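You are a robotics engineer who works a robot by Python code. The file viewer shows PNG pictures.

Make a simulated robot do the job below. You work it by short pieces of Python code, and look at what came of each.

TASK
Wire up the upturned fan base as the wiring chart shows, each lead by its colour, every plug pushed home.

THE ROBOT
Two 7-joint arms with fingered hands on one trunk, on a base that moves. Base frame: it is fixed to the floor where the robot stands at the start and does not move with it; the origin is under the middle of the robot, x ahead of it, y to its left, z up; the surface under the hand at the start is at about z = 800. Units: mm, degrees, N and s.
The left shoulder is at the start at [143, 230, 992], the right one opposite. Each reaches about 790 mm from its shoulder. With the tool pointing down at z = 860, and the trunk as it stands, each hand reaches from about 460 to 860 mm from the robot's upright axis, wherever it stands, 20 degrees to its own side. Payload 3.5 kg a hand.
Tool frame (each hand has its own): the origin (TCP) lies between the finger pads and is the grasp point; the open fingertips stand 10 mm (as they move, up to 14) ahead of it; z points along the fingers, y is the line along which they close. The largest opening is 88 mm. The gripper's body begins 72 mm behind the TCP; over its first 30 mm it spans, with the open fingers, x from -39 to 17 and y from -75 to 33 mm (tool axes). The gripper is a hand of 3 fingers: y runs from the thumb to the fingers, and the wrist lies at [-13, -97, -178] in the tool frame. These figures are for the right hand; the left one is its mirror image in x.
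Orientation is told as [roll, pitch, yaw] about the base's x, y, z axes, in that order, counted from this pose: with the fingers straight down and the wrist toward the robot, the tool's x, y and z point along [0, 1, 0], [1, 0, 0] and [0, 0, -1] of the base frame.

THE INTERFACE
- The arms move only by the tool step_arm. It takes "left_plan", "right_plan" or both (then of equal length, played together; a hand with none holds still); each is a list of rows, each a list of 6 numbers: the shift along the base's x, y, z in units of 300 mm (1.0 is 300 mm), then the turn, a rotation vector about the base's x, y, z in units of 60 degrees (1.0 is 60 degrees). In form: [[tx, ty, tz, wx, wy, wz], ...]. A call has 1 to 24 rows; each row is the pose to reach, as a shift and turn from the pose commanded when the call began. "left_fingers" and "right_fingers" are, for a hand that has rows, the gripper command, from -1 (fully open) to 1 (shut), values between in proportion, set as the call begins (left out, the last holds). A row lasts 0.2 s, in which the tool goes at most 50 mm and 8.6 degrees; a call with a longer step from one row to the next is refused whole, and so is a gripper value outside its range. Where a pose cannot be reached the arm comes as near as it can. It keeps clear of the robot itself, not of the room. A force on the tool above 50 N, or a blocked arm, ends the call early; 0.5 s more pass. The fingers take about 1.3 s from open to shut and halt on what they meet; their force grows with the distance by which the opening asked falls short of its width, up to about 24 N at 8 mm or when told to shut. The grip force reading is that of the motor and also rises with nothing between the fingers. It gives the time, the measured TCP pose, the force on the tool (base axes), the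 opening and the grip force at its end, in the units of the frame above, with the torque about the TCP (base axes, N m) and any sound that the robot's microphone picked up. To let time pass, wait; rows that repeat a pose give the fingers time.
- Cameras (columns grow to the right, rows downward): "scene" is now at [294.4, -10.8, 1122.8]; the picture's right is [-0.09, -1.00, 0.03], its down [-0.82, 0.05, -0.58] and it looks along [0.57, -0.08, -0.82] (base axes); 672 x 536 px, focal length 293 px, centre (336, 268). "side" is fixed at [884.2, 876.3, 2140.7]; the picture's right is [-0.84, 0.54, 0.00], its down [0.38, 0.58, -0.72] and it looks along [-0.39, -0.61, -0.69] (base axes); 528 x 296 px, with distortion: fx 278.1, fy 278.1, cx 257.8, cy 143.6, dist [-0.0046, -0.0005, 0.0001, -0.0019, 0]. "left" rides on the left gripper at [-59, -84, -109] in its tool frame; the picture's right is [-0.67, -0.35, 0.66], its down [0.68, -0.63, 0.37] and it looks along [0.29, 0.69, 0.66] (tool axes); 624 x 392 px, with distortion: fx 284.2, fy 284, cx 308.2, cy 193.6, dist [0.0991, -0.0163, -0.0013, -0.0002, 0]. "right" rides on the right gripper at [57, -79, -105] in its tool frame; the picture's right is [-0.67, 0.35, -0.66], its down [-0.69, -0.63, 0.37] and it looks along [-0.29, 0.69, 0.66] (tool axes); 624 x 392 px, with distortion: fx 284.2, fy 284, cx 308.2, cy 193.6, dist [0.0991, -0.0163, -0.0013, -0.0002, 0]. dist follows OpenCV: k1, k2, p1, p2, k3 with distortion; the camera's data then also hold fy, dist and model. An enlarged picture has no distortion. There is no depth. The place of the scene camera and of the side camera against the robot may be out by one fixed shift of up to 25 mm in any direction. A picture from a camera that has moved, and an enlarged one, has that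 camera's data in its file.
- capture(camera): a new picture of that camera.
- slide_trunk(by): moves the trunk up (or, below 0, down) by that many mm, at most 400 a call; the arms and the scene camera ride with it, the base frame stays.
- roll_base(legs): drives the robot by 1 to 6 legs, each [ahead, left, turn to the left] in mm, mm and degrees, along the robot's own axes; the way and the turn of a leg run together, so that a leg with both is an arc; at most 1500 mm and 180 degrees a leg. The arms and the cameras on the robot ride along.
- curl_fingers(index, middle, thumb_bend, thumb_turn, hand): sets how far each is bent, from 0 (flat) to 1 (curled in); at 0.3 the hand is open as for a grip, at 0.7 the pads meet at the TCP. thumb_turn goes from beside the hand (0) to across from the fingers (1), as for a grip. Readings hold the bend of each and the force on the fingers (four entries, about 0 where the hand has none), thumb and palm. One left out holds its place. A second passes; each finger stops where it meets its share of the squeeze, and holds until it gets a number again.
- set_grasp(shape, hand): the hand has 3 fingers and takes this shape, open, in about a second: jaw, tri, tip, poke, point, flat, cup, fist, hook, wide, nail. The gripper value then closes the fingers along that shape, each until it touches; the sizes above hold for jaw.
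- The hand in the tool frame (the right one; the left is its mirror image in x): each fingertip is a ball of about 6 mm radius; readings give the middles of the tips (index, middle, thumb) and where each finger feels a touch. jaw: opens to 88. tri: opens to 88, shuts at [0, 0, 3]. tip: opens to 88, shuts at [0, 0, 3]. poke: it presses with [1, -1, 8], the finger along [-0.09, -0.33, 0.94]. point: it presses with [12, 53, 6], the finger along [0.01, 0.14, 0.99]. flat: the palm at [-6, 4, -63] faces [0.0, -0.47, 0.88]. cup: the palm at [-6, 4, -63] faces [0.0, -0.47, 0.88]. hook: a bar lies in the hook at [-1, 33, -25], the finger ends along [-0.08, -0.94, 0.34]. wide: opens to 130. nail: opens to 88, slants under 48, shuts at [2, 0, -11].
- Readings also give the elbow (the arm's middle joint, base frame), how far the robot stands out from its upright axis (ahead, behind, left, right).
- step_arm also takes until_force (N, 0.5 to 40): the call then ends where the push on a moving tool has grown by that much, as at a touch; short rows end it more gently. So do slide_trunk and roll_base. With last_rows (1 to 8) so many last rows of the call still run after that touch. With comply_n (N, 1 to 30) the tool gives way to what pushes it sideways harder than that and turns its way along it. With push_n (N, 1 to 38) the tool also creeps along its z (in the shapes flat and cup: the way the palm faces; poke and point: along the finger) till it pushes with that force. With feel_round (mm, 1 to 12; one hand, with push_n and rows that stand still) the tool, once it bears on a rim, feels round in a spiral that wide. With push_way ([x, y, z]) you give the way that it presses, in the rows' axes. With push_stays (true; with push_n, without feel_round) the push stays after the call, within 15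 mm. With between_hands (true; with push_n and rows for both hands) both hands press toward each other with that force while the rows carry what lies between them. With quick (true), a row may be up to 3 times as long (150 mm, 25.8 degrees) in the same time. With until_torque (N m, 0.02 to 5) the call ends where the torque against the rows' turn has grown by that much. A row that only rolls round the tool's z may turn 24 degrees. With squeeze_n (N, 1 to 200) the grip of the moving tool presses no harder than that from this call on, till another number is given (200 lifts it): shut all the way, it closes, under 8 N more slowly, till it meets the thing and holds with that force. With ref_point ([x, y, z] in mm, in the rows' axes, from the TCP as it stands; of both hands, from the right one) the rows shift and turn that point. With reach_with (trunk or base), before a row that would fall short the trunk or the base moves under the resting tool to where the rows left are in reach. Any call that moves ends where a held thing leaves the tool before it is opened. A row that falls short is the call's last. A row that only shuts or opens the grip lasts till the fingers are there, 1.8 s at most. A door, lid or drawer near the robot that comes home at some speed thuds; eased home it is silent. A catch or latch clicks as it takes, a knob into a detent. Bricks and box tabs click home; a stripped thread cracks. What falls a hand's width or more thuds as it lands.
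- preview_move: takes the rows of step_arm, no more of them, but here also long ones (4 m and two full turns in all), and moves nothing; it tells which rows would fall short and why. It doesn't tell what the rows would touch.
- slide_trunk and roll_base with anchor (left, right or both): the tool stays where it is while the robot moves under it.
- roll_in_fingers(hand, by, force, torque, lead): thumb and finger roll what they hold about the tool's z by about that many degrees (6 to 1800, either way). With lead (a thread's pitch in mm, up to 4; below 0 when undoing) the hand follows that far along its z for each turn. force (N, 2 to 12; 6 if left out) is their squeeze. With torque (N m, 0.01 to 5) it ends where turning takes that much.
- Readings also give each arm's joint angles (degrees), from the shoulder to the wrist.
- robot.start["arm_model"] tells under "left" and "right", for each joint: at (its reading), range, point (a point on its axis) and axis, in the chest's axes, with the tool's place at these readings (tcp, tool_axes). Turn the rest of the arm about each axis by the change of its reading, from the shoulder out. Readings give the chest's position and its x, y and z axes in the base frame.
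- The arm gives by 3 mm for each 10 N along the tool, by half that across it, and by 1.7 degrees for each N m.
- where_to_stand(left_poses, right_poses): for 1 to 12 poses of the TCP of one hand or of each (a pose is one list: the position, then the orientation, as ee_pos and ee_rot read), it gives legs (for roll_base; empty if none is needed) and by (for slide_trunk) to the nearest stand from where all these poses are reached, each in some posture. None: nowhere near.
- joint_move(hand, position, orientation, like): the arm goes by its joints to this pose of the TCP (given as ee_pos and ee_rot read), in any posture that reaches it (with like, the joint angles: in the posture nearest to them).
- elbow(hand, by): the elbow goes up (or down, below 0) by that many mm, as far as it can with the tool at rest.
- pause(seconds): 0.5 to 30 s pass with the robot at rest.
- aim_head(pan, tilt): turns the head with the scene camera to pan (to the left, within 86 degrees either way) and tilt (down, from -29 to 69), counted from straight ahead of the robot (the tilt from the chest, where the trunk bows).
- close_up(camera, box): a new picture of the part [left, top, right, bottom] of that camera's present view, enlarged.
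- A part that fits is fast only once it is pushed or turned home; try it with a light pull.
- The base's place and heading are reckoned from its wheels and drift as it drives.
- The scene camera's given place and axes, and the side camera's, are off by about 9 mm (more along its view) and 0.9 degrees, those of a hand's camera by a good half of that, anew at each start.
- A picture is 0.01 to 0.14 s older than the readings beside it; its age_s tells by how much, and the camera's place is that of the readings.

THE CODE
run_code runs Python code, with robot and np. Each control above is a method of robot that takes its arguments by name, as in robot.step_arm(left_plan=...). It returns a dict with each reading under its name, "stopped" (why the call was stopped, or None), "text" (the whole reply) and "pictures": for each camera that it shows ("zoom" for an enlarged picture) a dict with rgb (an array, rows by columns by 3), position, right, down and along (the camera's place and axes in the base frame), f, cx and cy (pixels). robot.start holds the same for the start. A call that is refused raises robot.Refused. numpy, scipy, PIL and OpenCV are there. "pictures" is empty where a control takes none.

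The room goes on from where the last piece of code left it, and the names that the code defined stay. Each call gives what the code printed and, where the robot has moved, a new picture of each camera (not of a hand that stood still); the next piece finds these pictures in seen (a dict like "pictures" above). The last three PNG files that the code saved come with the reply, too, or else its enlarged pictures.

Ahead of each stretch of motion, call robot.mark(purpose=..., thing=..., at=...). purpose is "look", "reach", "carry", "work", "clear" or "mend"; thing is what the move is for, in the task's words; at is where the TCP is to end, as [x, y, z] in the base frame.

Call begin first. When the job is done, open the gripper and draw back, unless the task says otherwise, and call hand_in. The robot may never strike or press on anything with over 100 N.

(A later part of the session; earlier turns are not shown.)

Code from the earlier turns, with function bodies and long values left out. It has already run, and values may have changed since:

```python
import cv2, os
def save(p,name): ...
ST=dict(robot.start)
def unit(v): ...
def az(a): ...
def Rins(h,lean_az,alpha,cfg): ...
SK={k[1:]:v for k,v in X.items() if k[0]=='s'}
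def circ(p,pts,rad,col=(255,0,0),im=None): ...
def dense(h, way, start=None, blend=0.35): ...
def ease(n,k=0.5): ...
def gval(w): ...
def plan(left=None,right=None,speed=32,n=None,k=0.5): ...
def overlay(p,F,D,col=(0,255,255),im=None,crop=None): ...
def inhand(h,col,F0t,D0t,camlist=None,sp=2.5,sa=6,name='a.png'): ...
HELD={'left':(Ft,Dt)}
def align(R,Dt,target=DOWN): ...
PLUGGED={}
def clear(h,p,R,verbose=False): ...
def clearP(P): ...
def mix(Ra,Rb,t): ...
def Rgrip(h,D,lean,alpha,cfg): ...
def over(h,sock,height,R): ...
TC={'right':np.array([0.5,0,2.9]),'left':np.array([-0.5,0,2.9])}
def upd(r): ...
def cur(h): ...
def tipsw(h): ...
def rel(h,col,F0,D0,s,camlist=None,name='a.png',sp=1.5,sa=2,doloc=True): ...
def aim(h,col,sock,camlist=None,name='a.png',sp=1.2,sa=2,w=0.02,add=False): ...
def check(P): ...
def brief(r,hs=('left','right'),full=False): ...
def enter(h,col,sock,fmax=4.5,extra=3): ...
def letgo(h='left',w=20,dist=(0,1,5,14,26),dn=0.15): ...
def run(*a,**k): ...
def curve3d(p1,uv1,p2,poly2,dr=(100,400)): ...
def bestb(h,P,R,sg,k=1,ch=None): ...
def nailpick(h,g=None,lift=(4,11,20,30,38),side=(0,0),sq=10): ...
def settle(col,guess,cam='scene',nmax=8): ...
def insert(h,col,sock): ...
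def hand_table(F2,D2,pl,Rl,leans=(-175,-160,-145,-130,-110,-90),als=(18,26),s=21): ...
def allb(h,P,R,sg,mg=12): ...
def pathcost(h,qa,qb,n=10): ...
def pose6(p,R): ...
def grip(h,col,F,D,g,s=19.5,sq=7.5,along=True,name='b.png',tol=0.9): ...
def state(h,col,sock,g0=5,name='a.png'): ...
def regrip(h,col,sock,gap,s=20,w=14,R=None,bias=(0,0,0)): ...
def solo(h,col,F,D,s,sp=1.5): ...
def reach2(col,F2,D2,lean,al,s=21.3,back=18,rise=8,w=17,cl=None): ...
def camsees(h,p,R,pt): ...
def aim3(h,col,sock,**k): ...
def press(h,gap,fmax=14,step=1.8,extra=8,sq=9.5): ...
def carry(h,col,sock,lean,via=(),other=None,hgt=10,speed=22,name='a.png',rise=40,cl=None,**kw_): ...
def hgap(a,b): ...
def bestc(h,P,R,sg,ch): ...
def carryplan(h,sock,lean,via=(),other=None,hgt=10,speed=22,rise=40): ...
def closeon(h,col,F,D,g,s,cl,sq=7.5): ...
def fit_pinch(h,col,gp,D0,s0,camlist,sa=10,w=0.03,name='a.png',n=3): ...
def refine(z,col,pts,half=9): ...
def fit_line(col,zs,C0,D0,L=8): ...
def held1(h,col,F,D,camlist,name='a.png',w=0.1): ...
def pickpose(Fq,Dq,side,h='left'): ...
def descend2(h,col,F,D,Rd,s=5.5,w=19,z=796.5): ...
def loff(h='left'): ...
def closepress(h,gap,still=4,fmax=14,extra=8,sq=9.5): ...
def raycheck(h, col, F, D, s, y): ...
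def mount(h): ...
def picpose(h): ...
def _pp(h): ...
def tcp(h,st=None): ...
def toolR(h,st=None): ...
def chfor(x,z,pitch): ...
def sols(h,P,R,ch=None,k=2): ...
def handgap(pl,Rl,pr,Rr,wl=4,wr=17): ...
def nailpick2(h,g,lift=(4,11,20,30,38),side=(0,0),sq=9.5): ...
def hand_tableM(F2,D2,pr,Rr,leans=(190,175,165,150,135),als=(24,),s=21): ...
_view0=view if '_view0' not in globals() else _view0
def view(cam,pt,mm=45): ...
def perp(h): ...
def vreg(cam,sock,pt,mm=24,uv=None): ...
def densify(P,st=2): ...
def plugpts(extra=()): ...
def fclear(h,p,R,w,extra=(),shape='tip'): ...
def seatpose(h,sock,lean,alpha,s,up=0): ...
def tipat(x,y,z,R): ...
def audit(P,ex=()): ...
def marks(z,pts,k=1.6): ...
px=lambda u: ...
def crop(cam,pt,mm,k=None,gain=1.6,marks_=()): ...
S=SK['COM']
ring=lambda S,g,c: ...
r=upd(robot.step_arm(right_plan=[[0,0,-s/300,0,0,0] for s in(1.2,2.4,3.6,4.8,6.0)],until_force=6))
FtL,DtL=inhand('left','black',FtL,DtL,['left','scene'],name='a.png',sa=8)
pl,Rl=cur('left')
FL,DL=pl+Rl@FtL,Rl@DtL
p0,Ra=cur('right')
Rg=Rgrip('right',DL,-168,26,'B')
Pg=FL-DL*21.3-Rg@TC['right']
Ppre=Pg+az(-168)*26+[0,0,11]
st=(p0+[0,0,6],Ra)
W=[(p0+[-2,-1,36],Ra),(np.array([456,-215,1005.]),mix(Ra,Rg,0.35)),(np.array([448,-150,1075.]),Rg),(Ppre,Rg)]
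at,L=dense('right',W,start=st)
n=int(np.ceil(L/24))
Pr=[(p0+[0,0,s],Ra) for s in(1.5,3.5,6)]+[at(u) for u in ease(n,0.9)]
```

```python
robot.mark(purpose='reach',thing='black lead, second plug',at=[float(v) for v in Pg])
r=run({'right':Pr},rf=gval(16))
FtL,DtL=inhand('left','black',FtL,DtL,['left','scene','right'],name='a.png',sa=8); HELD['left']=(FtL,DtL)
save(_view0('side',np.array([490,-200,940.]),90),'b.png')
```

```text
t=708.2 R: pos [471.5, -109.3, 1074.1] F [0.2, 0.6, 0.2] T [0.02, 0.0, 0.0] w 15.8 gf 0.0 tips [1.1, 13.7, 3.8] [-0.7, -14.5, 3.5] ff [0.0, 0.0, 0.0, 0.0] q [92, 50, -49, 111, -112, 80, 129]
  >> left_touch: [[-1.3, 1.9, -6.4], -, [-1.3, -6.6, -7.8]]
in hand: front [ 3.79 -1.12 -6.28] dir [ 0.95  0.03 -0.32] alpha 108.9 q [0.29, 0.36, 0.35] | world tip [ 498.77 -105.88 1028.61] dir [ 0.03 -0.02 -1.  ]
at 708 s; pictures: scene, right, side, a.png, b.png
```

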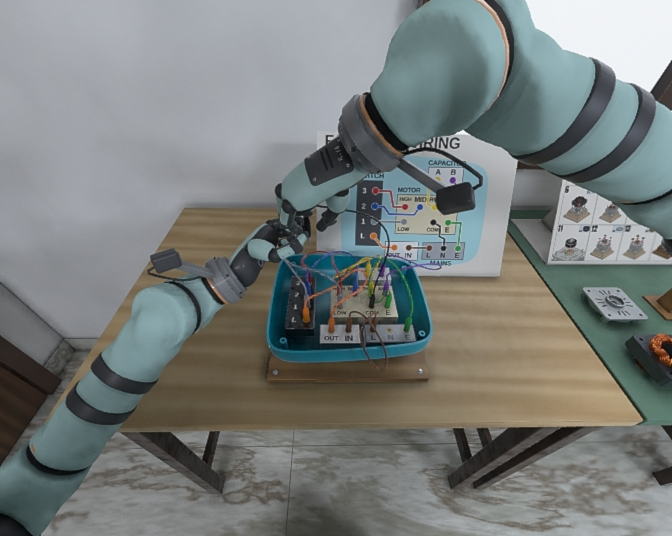

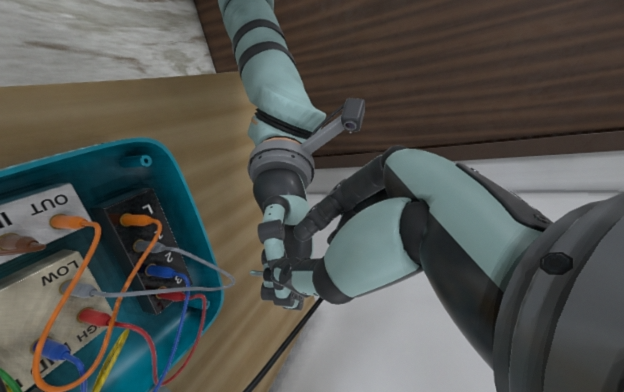

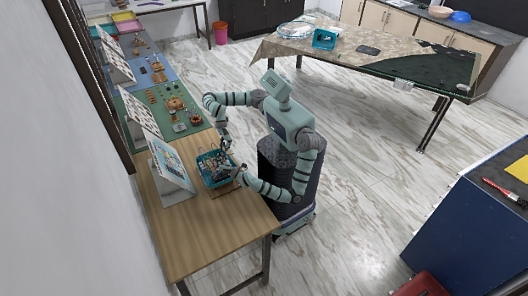

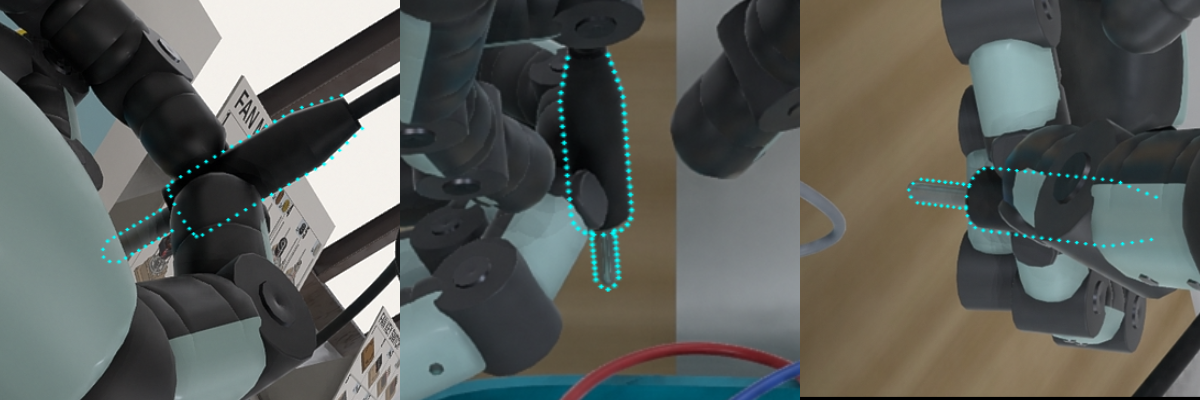

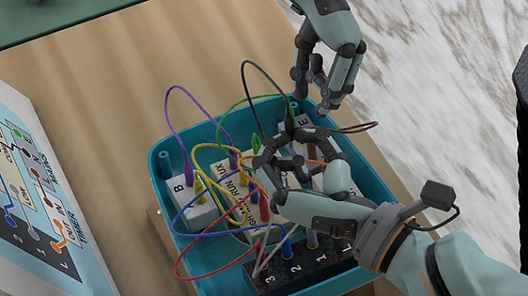

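```python
pl,Rl=cur('left'); FL,DL=pl+Rl@FtL,Rl@DtL
F2,D2,g=rel('right','black',FL,DL,21.3,camlist=['right','scene'],name='a.png',sp=1.2,sa=2)
F2,D2,g=reach2('black',(F2+FL)/2,unit(D2+DL),-168,26,s=21.5,back=12,rise=5,w=16)
```

```text
loc right no sockets
 loc scene 1 sockets: shift [-0.13  0.08 -0.11] turn [0.03 0.06 0.  ]
grip point in tool [-18.78  -1.84  21.46] dir [ 0.42 -0.    0.91] q [0.36, 0.41] world front [ 498.26 -105.48 1042.65] dir [ 0.03 -0.02 -1.  ]
gap 5.055717545613512
t=709.1 R: pos [497.8, -105.2, 1066.5] F [0.9, -0.1, 0.4] T [0.0, -0.01, -0.01] w 15.8 gf 0.0 tips [1.1, 13.7, 3.8] [-0.7, -14.5, 3.5] ff [0.0, 0.1, 0.0, 0.0] q [92, 48, -50, 106, -112, 78, 126]
  >> left_touch: [[-0.1, 2.5, -6.2], -, [-0.9, -5.9, -7.4]]
 loc right no sockets
 loc scene 1 sockets: shift [-0.12  0.09 -0.11] turn [0.03 0.05 0.01]
grip point in tool [ 0.87 -0.92  1.57] dir [ 0.43 -0.01  0.9 ] q [0.4, 0.42] world front [ 498.83 -105.53 1042.43] dir [ 0.04 -0.03 -1.  ]
at 709 s; pictures: scene, right, side, a.png, b.png
```

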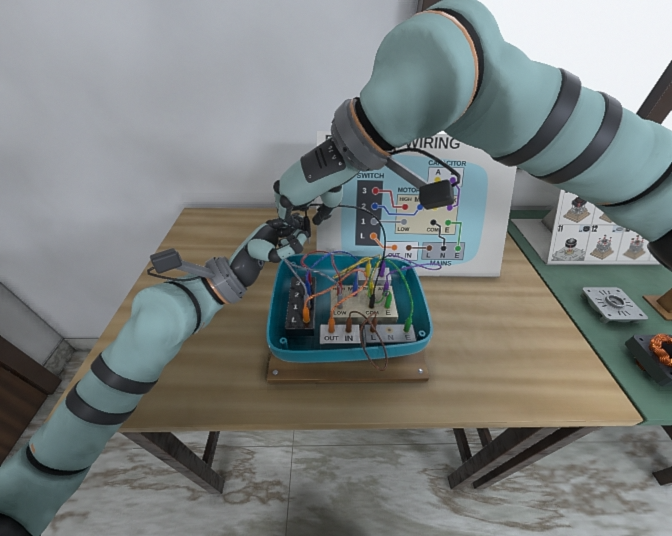

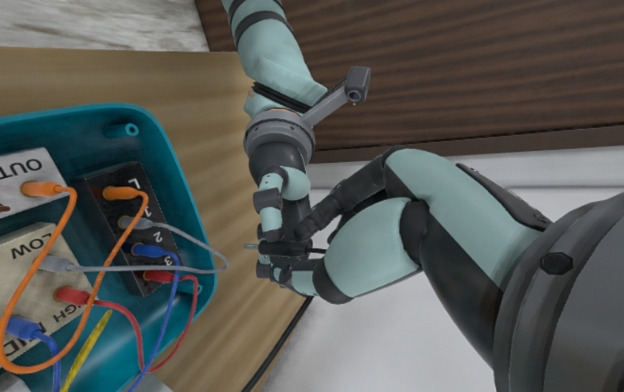

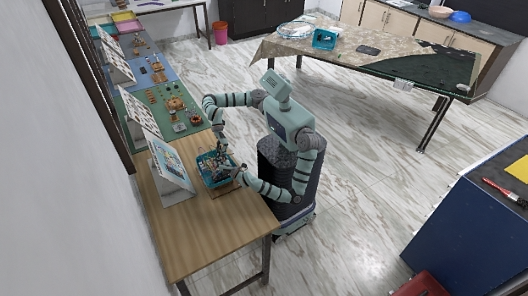

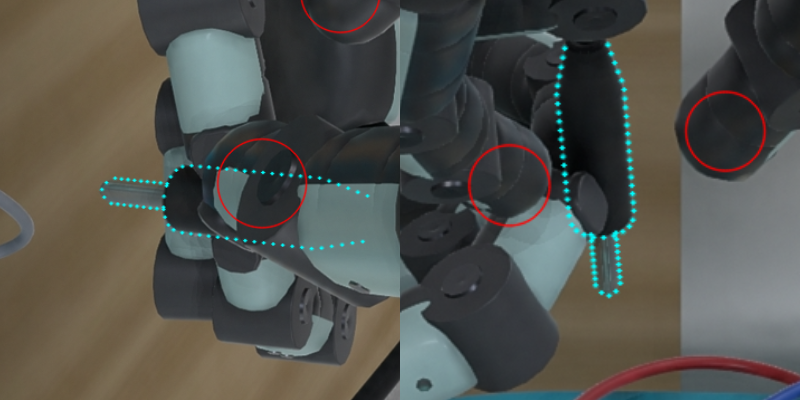

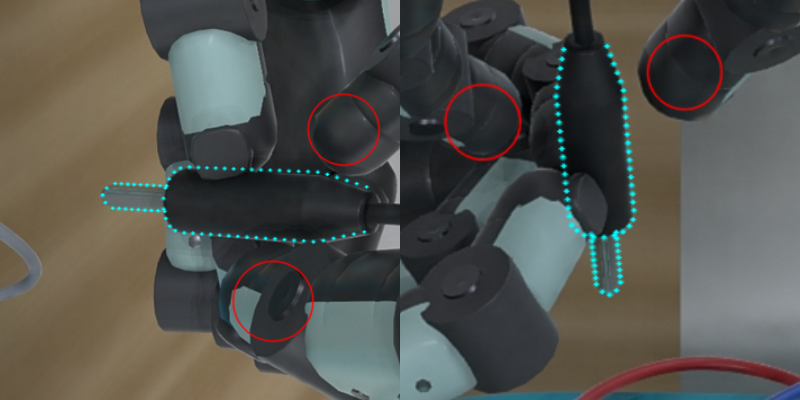

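```python
n_=np.array([0.9,0,-0.43])
for cl in (['right','scene'],['right','scene','left'],['right','left']):
    F3,D3,g3=rel('right','black',F2,D2,21.5,camlist=cl,name='a.png',sp=1.2,sa=2,doloc=False); print('  perp',(g3-TC['right'])@n_)
for y in(-0.9,-1.6):
    F5,D5,ax=raycheck('right','black',F2,D2,21.5,y); print('  perp',(ax-TC['right'])@n_)
tp=tipsw('right')[[0,2]]
z=view('left',F2-15*D2,25); save(overlay(z,F2,D2,crop=28,im=circ(z,tp,5.5)),'b.png')
z=view('right',F2-15*D2,18); im=circ(z,tp,5.5); save(np.clip(255*(im/255.)**0.6,0,255),'c.png')
```

```text
grip point in tool [ 0.86 -0.92  1.58] dir [ 0.43 -0.01  0.9 ] q [0.4, 0.42] world front [ 498.84 -105.52 1042.42] dir [ 0.04 -0.03 -1.  ]
  perp 1.158540797305576
grip point in tool [ 0.89 -0.96  1.24] dir [ 0.43 -0.01  0.9 ] q [0.39, 0.39, 0.21] world front [ 498.5  -105.78 1042.71] dir [ 0.03 -0.04 -1.  ]
  perp 1.3350913295471925
grip point in tool [ 0.9  -0.86  1.23] dir [ 0.44 -0.03  0.9 ] q [0.4, 0.22] world front [ 498.48 -105.91 1042.73] dir [ 0.03 -0.05 -1.  ]
  perp 1.3462727672732386
axis [ 1.37 -0.89  2.7 ] s 20.2 [0.4]
  perp 1.1433047377421817
axis [ 2.52 -1.6   2.7 ] s 18.7 [0.41]
  perp 2.1702173714996706
at 709 s; pictures: a.png, b.png, c.png
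```

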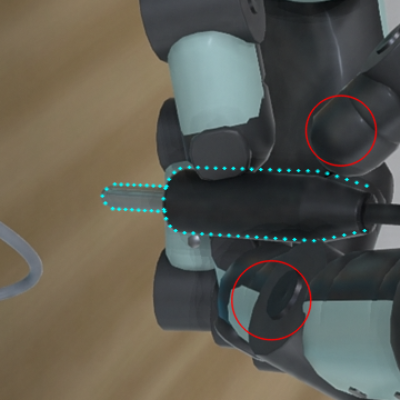

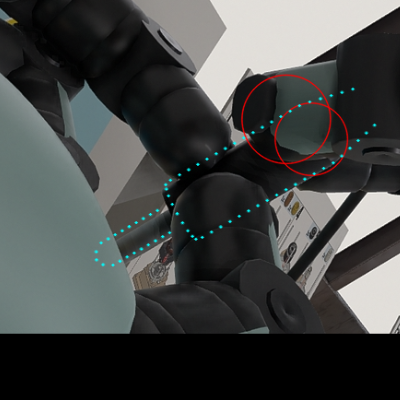

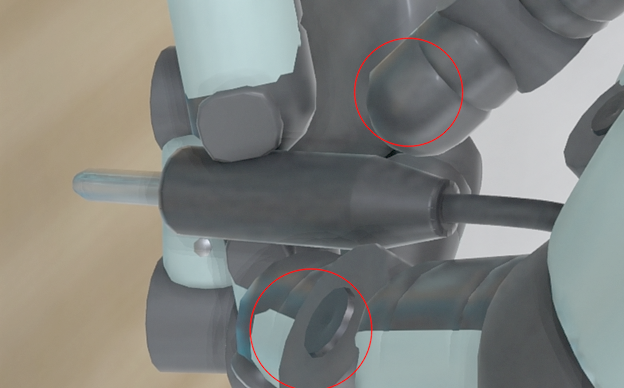

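```python
p0,Ra=cur('right'); d=Ra@(1.1*n_)+[0,0,0.5]
r=upd(robot.step_arm(right_plan=[[*(d/300),0,0,0]]*2)); brief(r,['right'])
F2,D2,g=rel('right','black',F2,D2,21.2,name='a.png',sp=1.2,sa=2); print('perp',(g-TC['right'])@n_)
z=view('right',F2-15*D2,18); im=circ(z,tipsw('right')[[0,2]],5.5); save(np.clip(255*(im/255.)**0.6,0,255),'c.png')
```

```text
t=709.6 R: pos [497.5, -104.1, 1066.6] F [-0.1, 0.5, 0.0] T [-0.02, 0.0, -0.03] w 15.8 gf 0.1 tips [1.1, 13.7, 3.8] [-0.7, -14.5, 3.5] ff [0.0, 0.0, 0.0, 0.0] q [92, 48, -50, 107, -112, 78, 126]
  >> left_touch: [[-1.2, 1.6, -7.4], -, [-1.2, -5.8, -6.3]]
 loc right no sockets
 loc scene 1 sockets: shift [-0.14  0.08 -0.12] turn [0.03 0.06 0.  ]
grip point in tool [-0.29  0.17  4.53] dir [ 0.43 -0.    0.9 ] q [0.41, 0.42] world front [ 500.07 -105.61 1041.66] dir [ 0.04 -0.02 -1.  ]
perp -1.1373994001169712
at 710 s; pictures: scene, side, a.png, c.png
```

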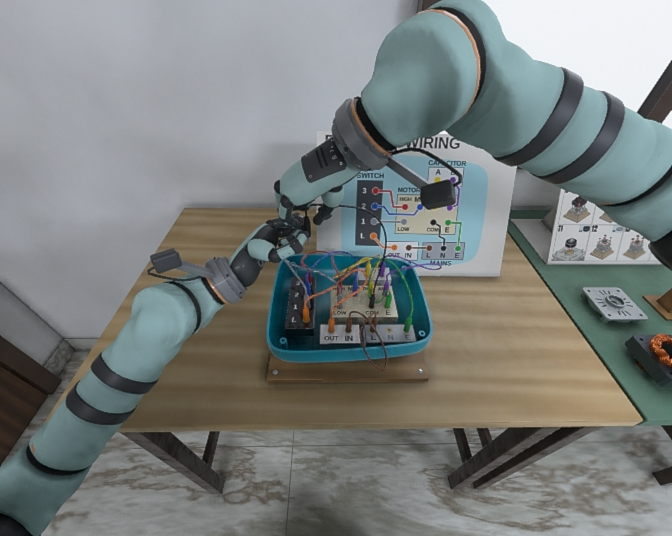

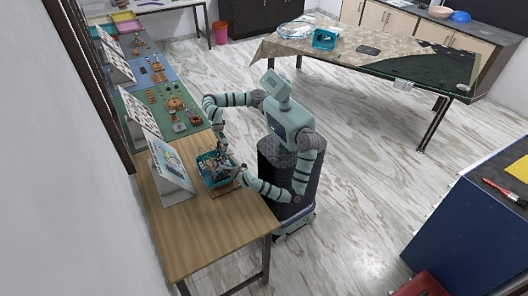

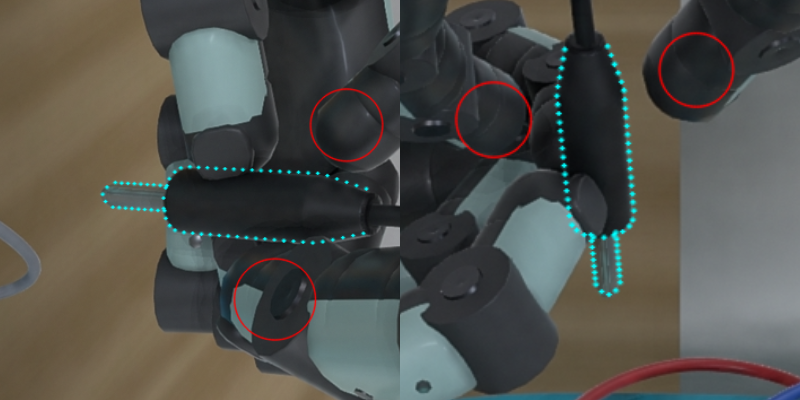

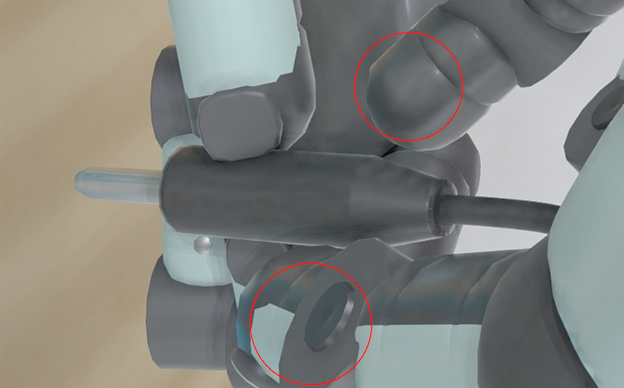

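```python
r=upd(robot.step_arm(right_plan=[[0,0,0,0,0,0]],right_fingers=1,squeeze_n=7.5)); brief(r,['left','right'])
F2,D2,g=rel('right','black',F2,D2,21.2,name='a.png',sp=1.5,sa=4); p,R=cur('right'); HELD['right']=(R.T@(F2-p),R.T@D2)
print(loff('right'),perp('right'))
ym=np.array(ST['right_fingertips'])[[0,2],1].mean(); F5,D5,ax=raycheck('right','black',F2,D2,21.2,ym); print('perp',(ax-TC['right'])@n_)
z=view('right',F2-15*D2,18); im=circ(z,tipsw('right')[[0,2]],5.5); save(np.clip(255*(im/255.)**0.6,0,255),'c.png')
```

```text
t=710.9 L: pos [499.7, -111.3, 1048.6] F [0.3, -0.6, 0.3] T [-0.02, -0.02, -0.02] w 2.5 gf 4.3 tips [-4.7, 4.8, -10.1] [-2.4, -10.8, -10.8] ff [4.2, 0.0, 3.6, 0.0] q [35, 27, -22, 110, 107, -26, 54]
 R: pos [497.4, -104.0, 1066.8] F [-0.8, 0.2, -0.3] T [0.01, -0.02, -0.03] w 0.0 gf 7.3 tips [1.2, 7.6, 3.9] [0.2, -8.1, 2.7] ff [8.3, 0.0, 8.2, 0.0] q [92, 48, -50, 107, -112, 79, 126]
  >> left_mean force: [0.43, 0.04, -0.14] | left_touch: [[-1.5, 1.6, -7.3], -, [-1.7, -5.9, -7.1]] | right_mean force: [-0.19, 0.06, 0.26] | right_touch: [[1.4, 4.5, 4.0], -, [0.4, -3.8, 3.2]]
 loc right no sockets
 loc scene 1 sockets: shift [-0.14  0.07 -0.11] turn [0.03 0.06 0.  ]
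grip point in tool [-1.25  0.59  5.83] dir [ 0.47 -0.03  0.88] q [0.39, 0.37] world front [ 500.46 -105.73 1041.15] dir [-0.   -0.06 -1.  ]
[0.2 0.6 0.3] 0.03491856565377172
axis [-1.43 -0.21  2.7 ] s 23.0 [0.38]
perp -1.3809550838448075
at 711 s; pictures: scene, right, side, a.png, c.png
```

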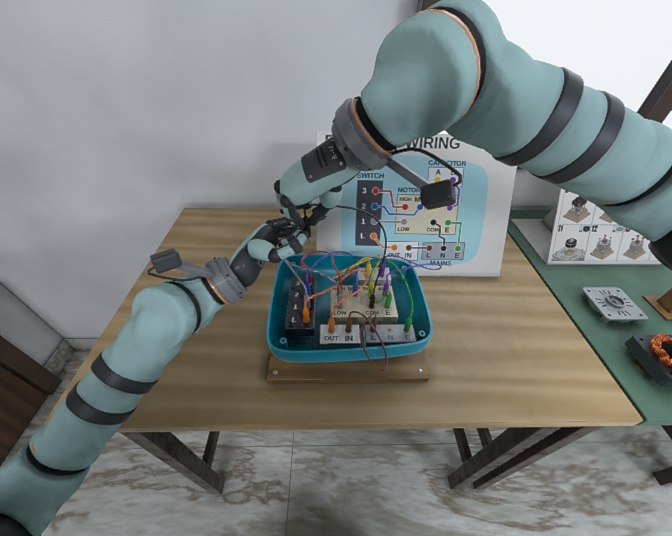

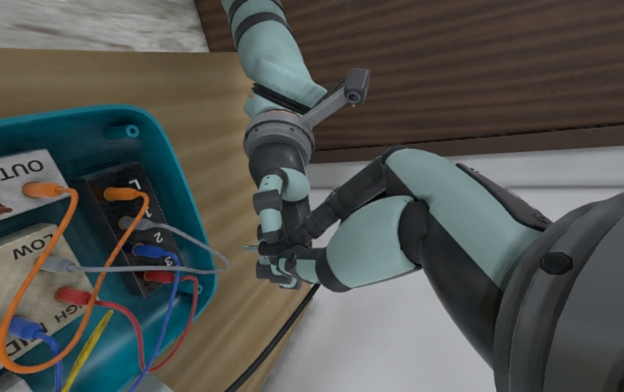

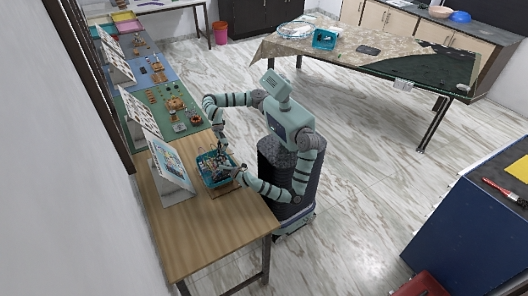

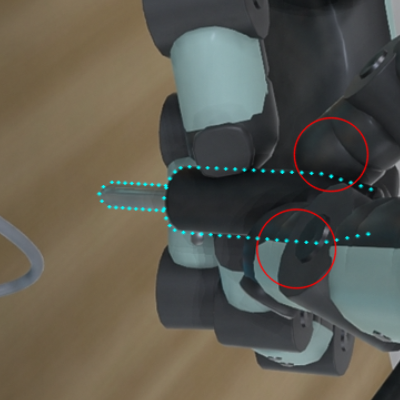

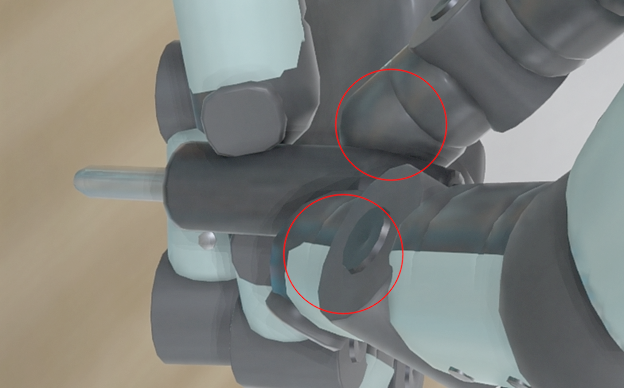

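```python
robot.mark(purpose='clear',thing='black lead',at=[500,40,1080])
r=letgo('left',20)
brief(ST,['right']); print(loff('right'),perp('right'))
p,R=cur('right'); Fr,Dr=inhand('right','black',*HELD['right'],['right','scene'],name='a.png',sp=1.5,sa=4); print('axis',Fr+Dr*(2.9-Fr[2])/Dr[2])
ZA=_view0('scene',np.array([470,-215,960.]),75); ZB=_view0('side',np.array([470,-215,960.]),80)
save(cv2.resize(ZA['rgb'],None,fx=1.5,fy=1.5),'b.png'); save(cv2.resize(ZB['rgb'],None,fx=2,fy=2),'c.png')
```

```text
t=713.3 L: pos [502.6, -88.3, 1035.8] F [-0.1, 0.4, -0.5] T [0.0, 0.01, -0.03] w 19.9 gf 0.0 tips [-1.2, 16.7, -9.6] [-2.1, -17.1, -10.3] ff [0.0, 0.0, 0.0, 0.1] q [32, 26, -18, 108, 115, -32, 48]
  >> right_touch: [[0.9, 3.8, 3.4], -, [-0.6, -5.0, 3.5]]
t=713.3 R: pos [497.5, -104.1, 1066.6] F [-0.5, -0.2, 0.6] T [0.01, -0.01, -0.01] w 0.0 gf 7.6 tips [1.2, 7.6, 3.9] [0.1, -9.2, 2.3] ff [9.2, 0.0, 9.2, 0.0] q [92, 48, -50, 107, -112, 78, 126]
  >> right_touch: [[0.9, 3.8, 3.4], -, [-0.6, -5.0, 3.5]]
[-0.5  0.2  0.4] -0.6291672067078503
in hand: front [ 8.37 -0.58 24.08] dir [ 0.46 -0.04  0.89] alpha 27.3 q [0.46, 0.45] | world tip [ 501.   -107.15 1027.54] dir [ 0.02 -0.07 -1.  ]
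axis [-2.56  0.46  2.9 ]
at 713 s; pictures: scene, left, side, a.png, b.png, c.png
```

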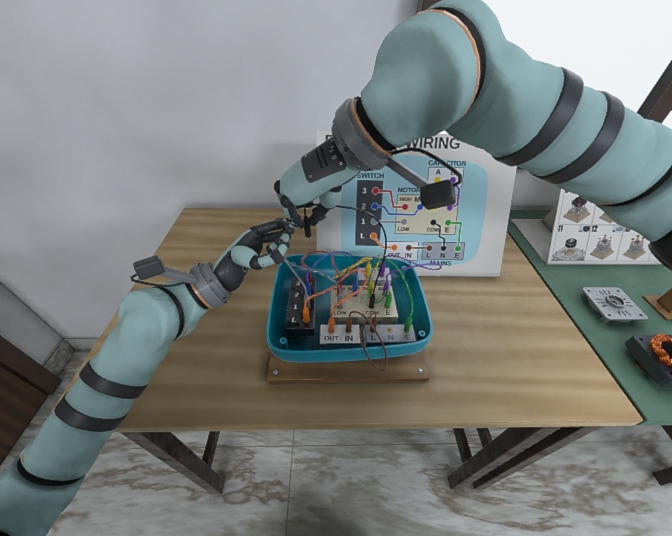

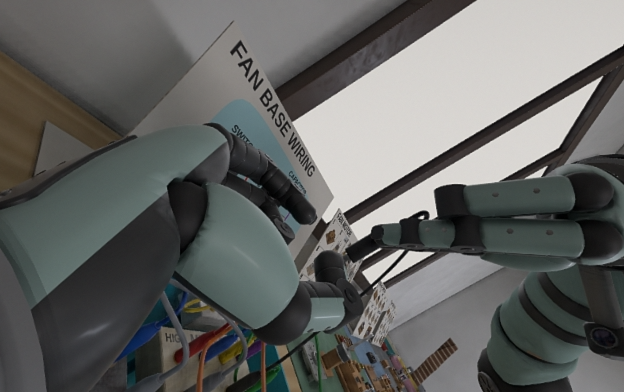

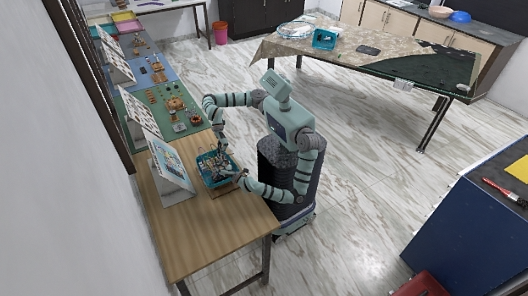

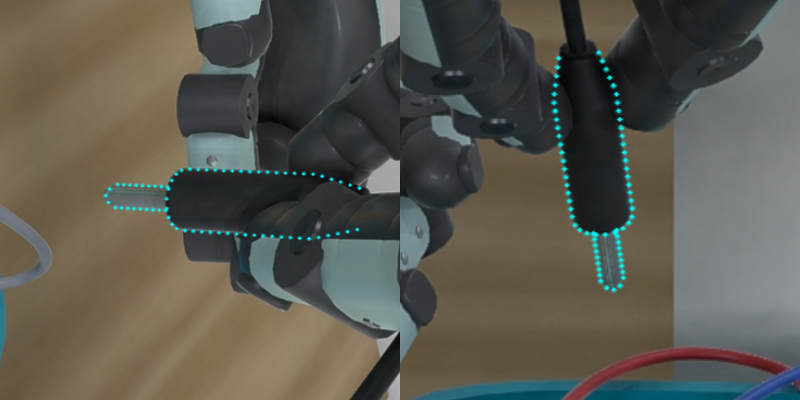

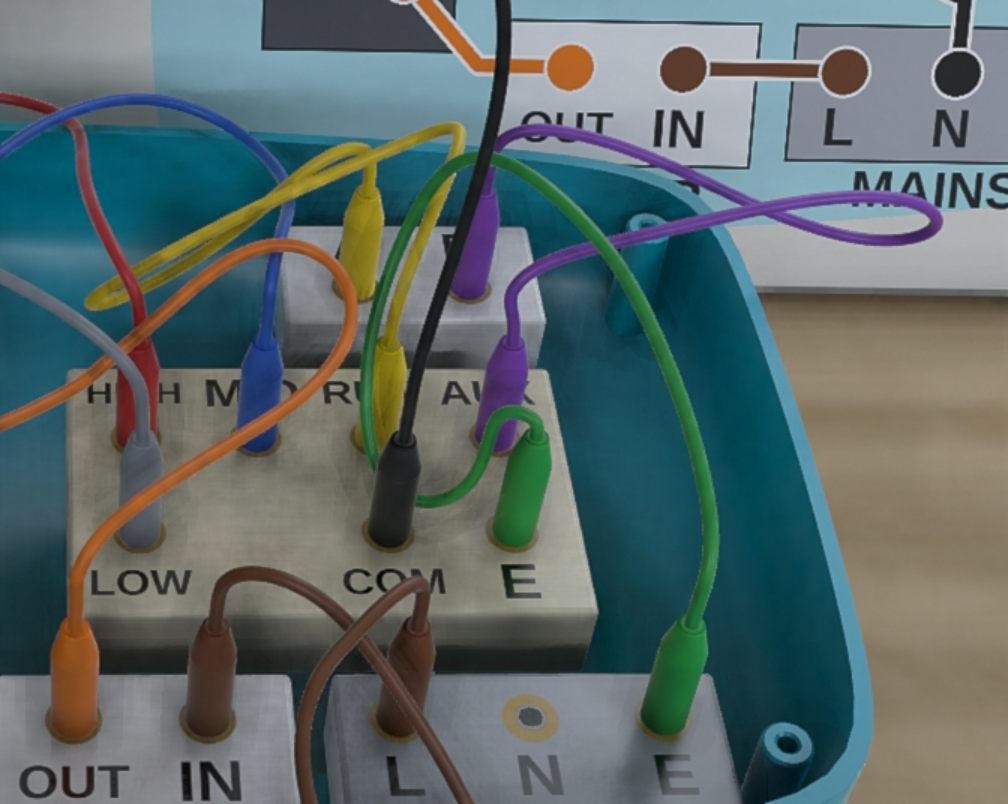

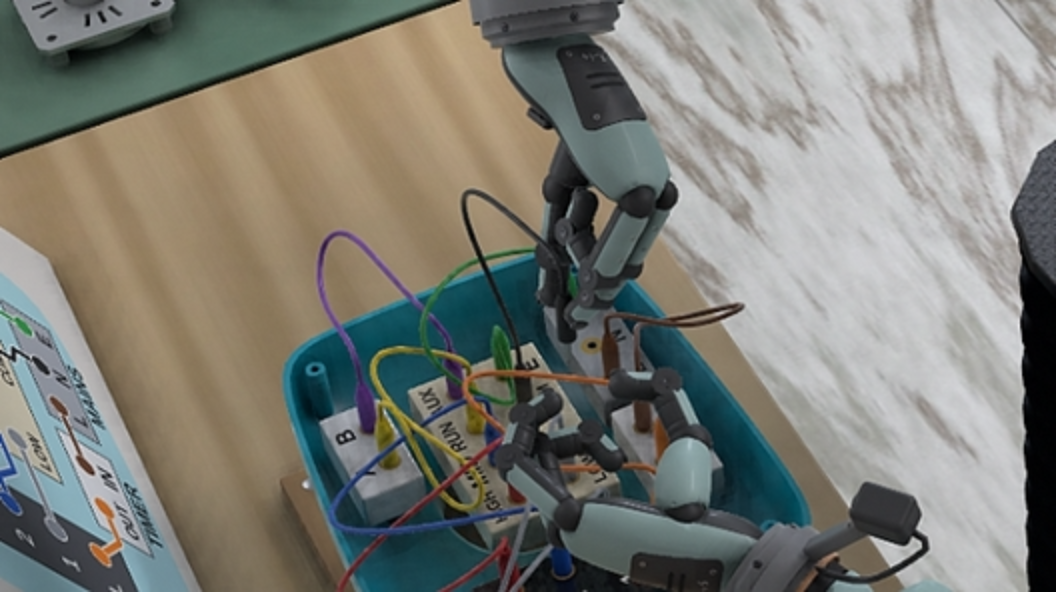

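```python
p,R=cur('right'); F5,D5,ax=raycheck('right','black',p+R@Fr,R@Dr,22,-0.7); HELD['right']=(R.T@(F5-p),R.T@D5); HELD.pop('left',None); print(HELD)
gA=np.array([(692,620),(708,540),(700,450),(660,330),(600,235),(540,178),(480,157),(430,195),(385,280),(367,380),(372,455)])/1.5
gB=np.array([(575,285),(570,262),(555,251),(530,250),(470,262),(440,285),(424,320),(432,360),(465,388),(510,402)])/2
G2=curve3d(ZA,gA,ZB,gB,dr=(380,520)); print(G2.round(1))
GC=densify(np.vstack([[438.3,-248.6,931],G2[:,:3]]))
Ft,Dt=HELD['right']; al=np.degrees(np.arctan2(Dt[0],Dt[2]))
for lean in(-95,-105,-115,-125,-135):
    Ri=align(Rins('right',lean,al,'B'),Dt); print(lean,fclear('right',over('right','N',-14,Ri),Ri,6),fclear('right',over('right','N',8,Ri),Ri,6),clear('right',over('right','N',-14,Ri),Ri),sols('right',over('right','N',-14,Ri),Ri,k=1)[:1])
```

```text
axis [-1.16 -0.69  2.7 ] s 22.5 [0.47]
{'right': (array([ 9.18, -1.65, 22.63]), array([ 0.46, -0.04,  0.89]))}
[[ 435.7 -246.9  936.3    0.1]
 [ 445.9 -250.6  946.6    0.1]
 [ 462.6 -252.4  952.3    0.2]
 [ 504.3 -257.7  940.9    0.1]
 [ 507.4 -241.7  965.9    2.1]
 [ 511.3 -228.6  978.2    1.3]
 [ 520.5 -218.9  976.     0.1]
 [ 477.5 -197.4 1007.1    0.2]
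 [ 461.7 -187.2 1002.6    0.1]
 [ 508.7 -199.4  924.9    0.2]
 [ 498.2 -199.9  913.2    0.2]]
-95 (13.7, 'ME', [-1.2, 20.2, 49.6]) (19.5, 'E', [8.8, 22.8, 48.5]) (17.8, 'plugs', 'thumb') [([81, 56, -68, 90, -83, 110, 11], 54, 1103)]
-105 (12.6, 'E', [-6.8, 17.4, 53.6]) (17.9, 'E', [5.2, 21.2, 52.0]) (23.5, 'plugs', 'thumb') [([79, 59, -67, 95, -78, 99, 23], 49, 1105)]
-115 (9.9, 'E', [-6.5, 14.2, 57.2]) (16.1, 'E', [3.0, 19.7, 54.0]) (23.3, 'plugs', 'thumb') [([77, 63, -66, 100, -74, 87, 35], 44, 1107)]
-125 (6.5, 'E', [-4.7, 11.3, 59.4]) (13.9, 'E', [1.2, 18.1, 55.5]) (20.3, 'plugs', 'thumb') [([76, 67, -66, 106, -71, 76, 47], 38, 1111)]
-135 (2.6, 'E', [-4.1, 8.7, 58.1]) (11.8, 'E', [0.2, 16.5, 56.0]) (18.1, 'plugs', 'thumb') [([74, 70, -66, 111, -71, 65, 61], 33, 1116)]
at 713 s; pictures: a.png
```

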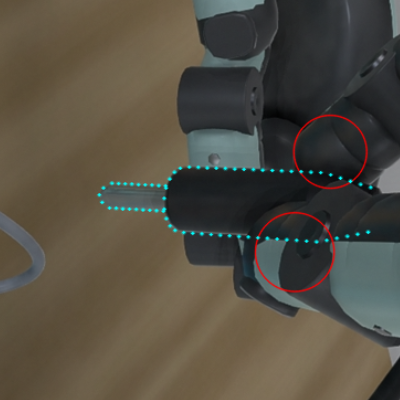

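```python
pl,Rl=cur('left')
oth={'left':[(pl+[-2,45,4],Rl),(np.array([490,60,1060.]),Rl)]}
Ri=align(Rins('right',-110,al,'B'),Dt); R=cur('right')[1]; Ph=over('right','N',9,Ri)
P=plan(right=[(np.array([462,-150,1062.]),mix(R,Ri,0.35)),(Ph+[-2,2,62],Ri),(Ph,Ri)],left=oth['left'],speed=20,k=0.8)
print(len(P['right']),check(P),clearP(P),min(hgap(a,b) for a,b in zip(P['left'],P['right'])))
robot.mark(purpose='carry',thing='black lead to N',at=[float(v) for v in over('right','N',-14,Ri)])
r=run(P)
print(loff('right'),perp('right'))
T,D=aim('right','black','N',sp=1.5,sa=4)
Za=view('right',SK['N']+[0,0,14],24); Zb=view('scene',SK['N']+[0,0,14],28)
save(marks(Za,[(T,(0,255,255)),(SK['N'],(255,0,0))]),'b.png'); save(marks(Zb,[(T,(0,255,255)),(SK['N'],(255,0,0))]),'c.png')
```

```text
18 every row is in reach {'left': (69.7, 'rim', 'ring'), 'right': (41.9, 'plugs', 'thumb')} 24.82092943665826
t=718.0 L: pos [489.4, 58.5, 1061.1] F [0.0, 0.2, -0.5] T [-0.01, -0.01, 0.01] w 19.9 gf 0.1 tips [-1.2, 16.7, -9.6] [-2.1, -17.1, -10.3] ff [0.0, 0.0, 0.0, 0.0] q [23, 38, 2, 110, 139, -50, 48]
 R: pos [437.8, -224.7, 946.5] F [-0.1, -0.2, 0.7] T [-0.01, 0.0, -0.01] w 0.0 gf 7.2 tips [0.1, 6.6, 3.8] [-0.3, -8.9, 3.8] ff [9.0, 0.0, 9.1, 0.0] q [73, 59, -53, 100, -83, 102, 34]
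  >> right_touch: [[0.1, 3.2, 4.7], -, [0.4, -5.6, 2.7]]
[ 0.4 -0.  -0.1] 0.4007658176986624
 loc right 1 sockets: shift [-1.32 -0.69 -0.33] turn [-0.02  0.02  0.02]
 loc scene 1 sockets: shift [-0.12  0.07 -0.1 ] turn [0.03 0.05 0.  ]
tip - socket [-1.2   1.12  7.75] dir [ 0.    0.01 -1.  ] tilt 0.8 q [0.34, 0.28] in hand [ 9.18 -2.34 22.33] [ 0.45 -0.04  0.89]
[444.6 301.6]
[352.8 306.8]
[523.1 460. ]
[521.3 481.2]
at 718 s; pictures: scene, right, left, side, a.png, b.png, c.png
```

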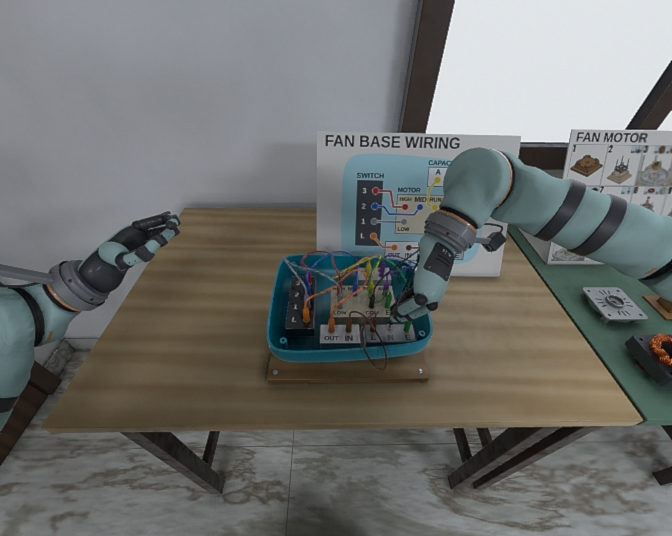

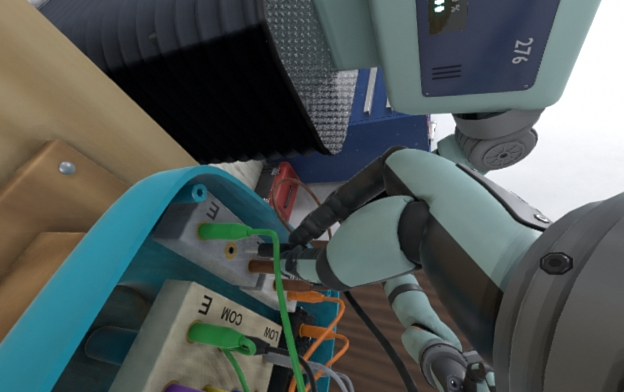

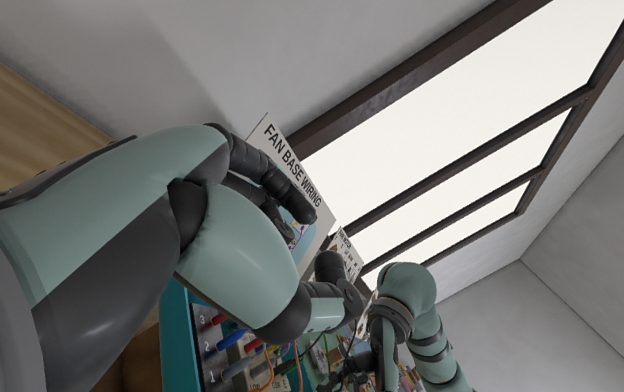

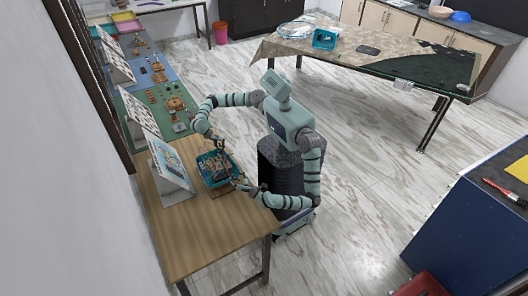

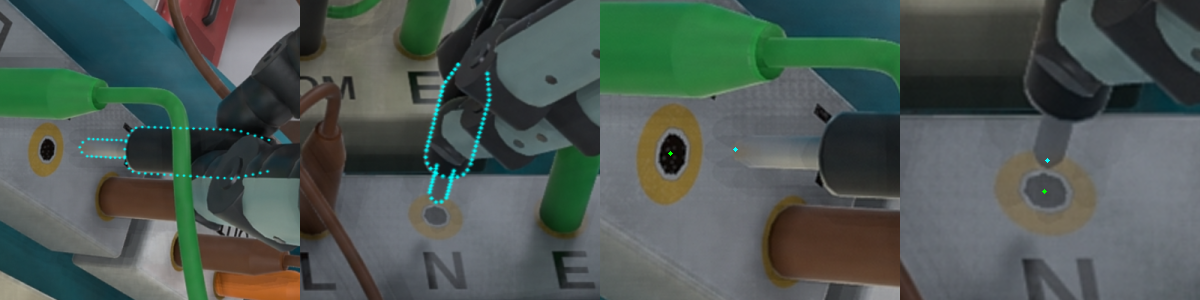

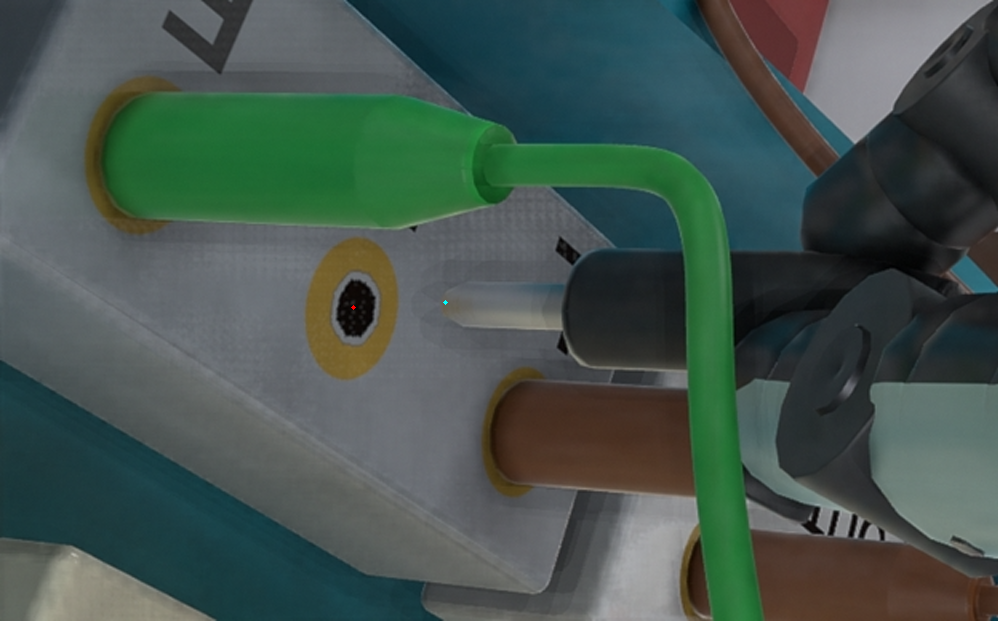

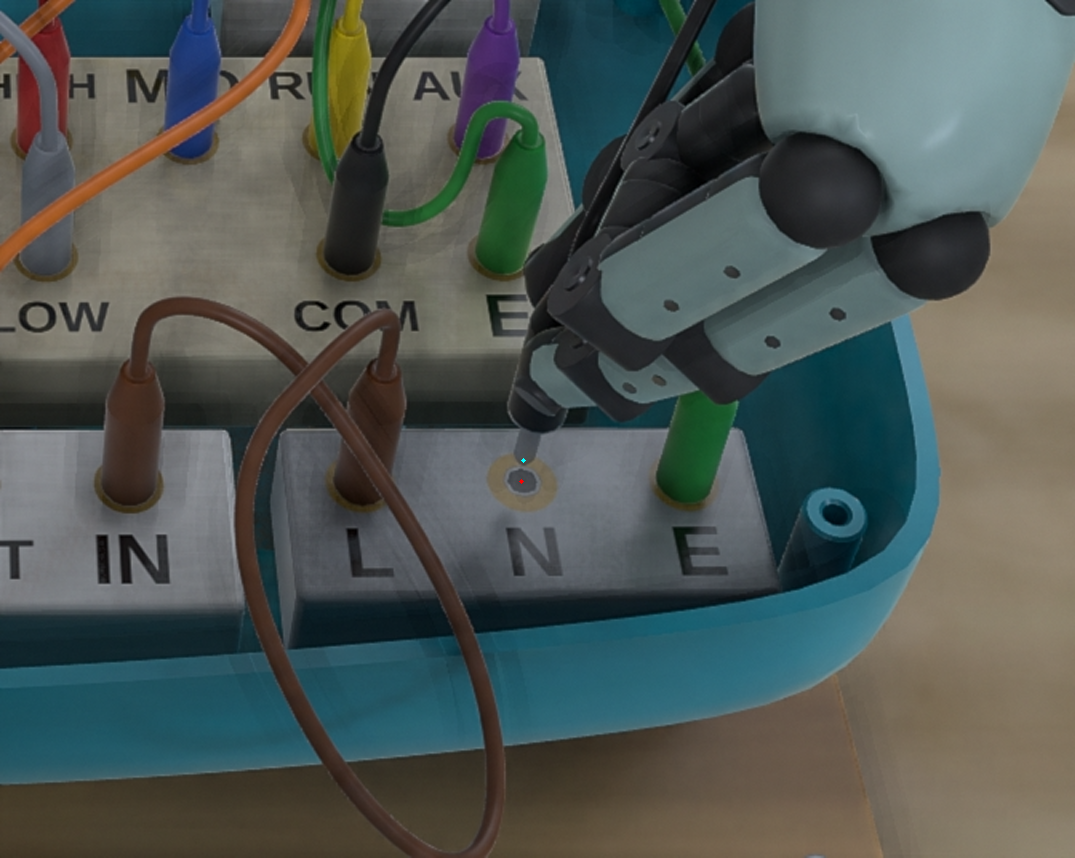

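```python
r=enter('right','black','N',fmax=4)
print(loff('right'),perp('right'))
F,D,g,s=state('right','black','N',5.5)
S=SK['N']; save(np.hstack([crop('scene',S+[0,0,4],18,marks_=ring(S,0,(255,0,0))),crop('right',S+[0,0,10],20,marks_=ring(S,0,(255,0,0)))]),'b.png')
```

```text
t=720.8 R: pos [437.8, -224.7, 930.1] F [0.5, 0.5, 0.4] T [-0.01, 0.0, -0.04] w 0.0 gf 7.3 tips [0.1, 6.6, 3.8] [-0.3, -8.9, 3.8] ff [9.5, 0.1, 9.5, 0.1] q [72, 58, -54, 99, -84, 102, 34]
  >> right_touch: [[0.5, 4.4, 4.0], -, [-1.1, -4.8, 3.0]] | stopped in row 11 (right hand): the force on the tool changed by as much as was asked; the commanded pose now 
[-0.2  1.  -0.3] -0.044946836632803584
N gap -0.7 side [-0.31 -0.44] tilt 2.2 | axis in pinch [-1.87 -1.06] s 28.9 [0.24, 0.25]
at 721 s; pictures: scene, right, side, a.png, b.png
```

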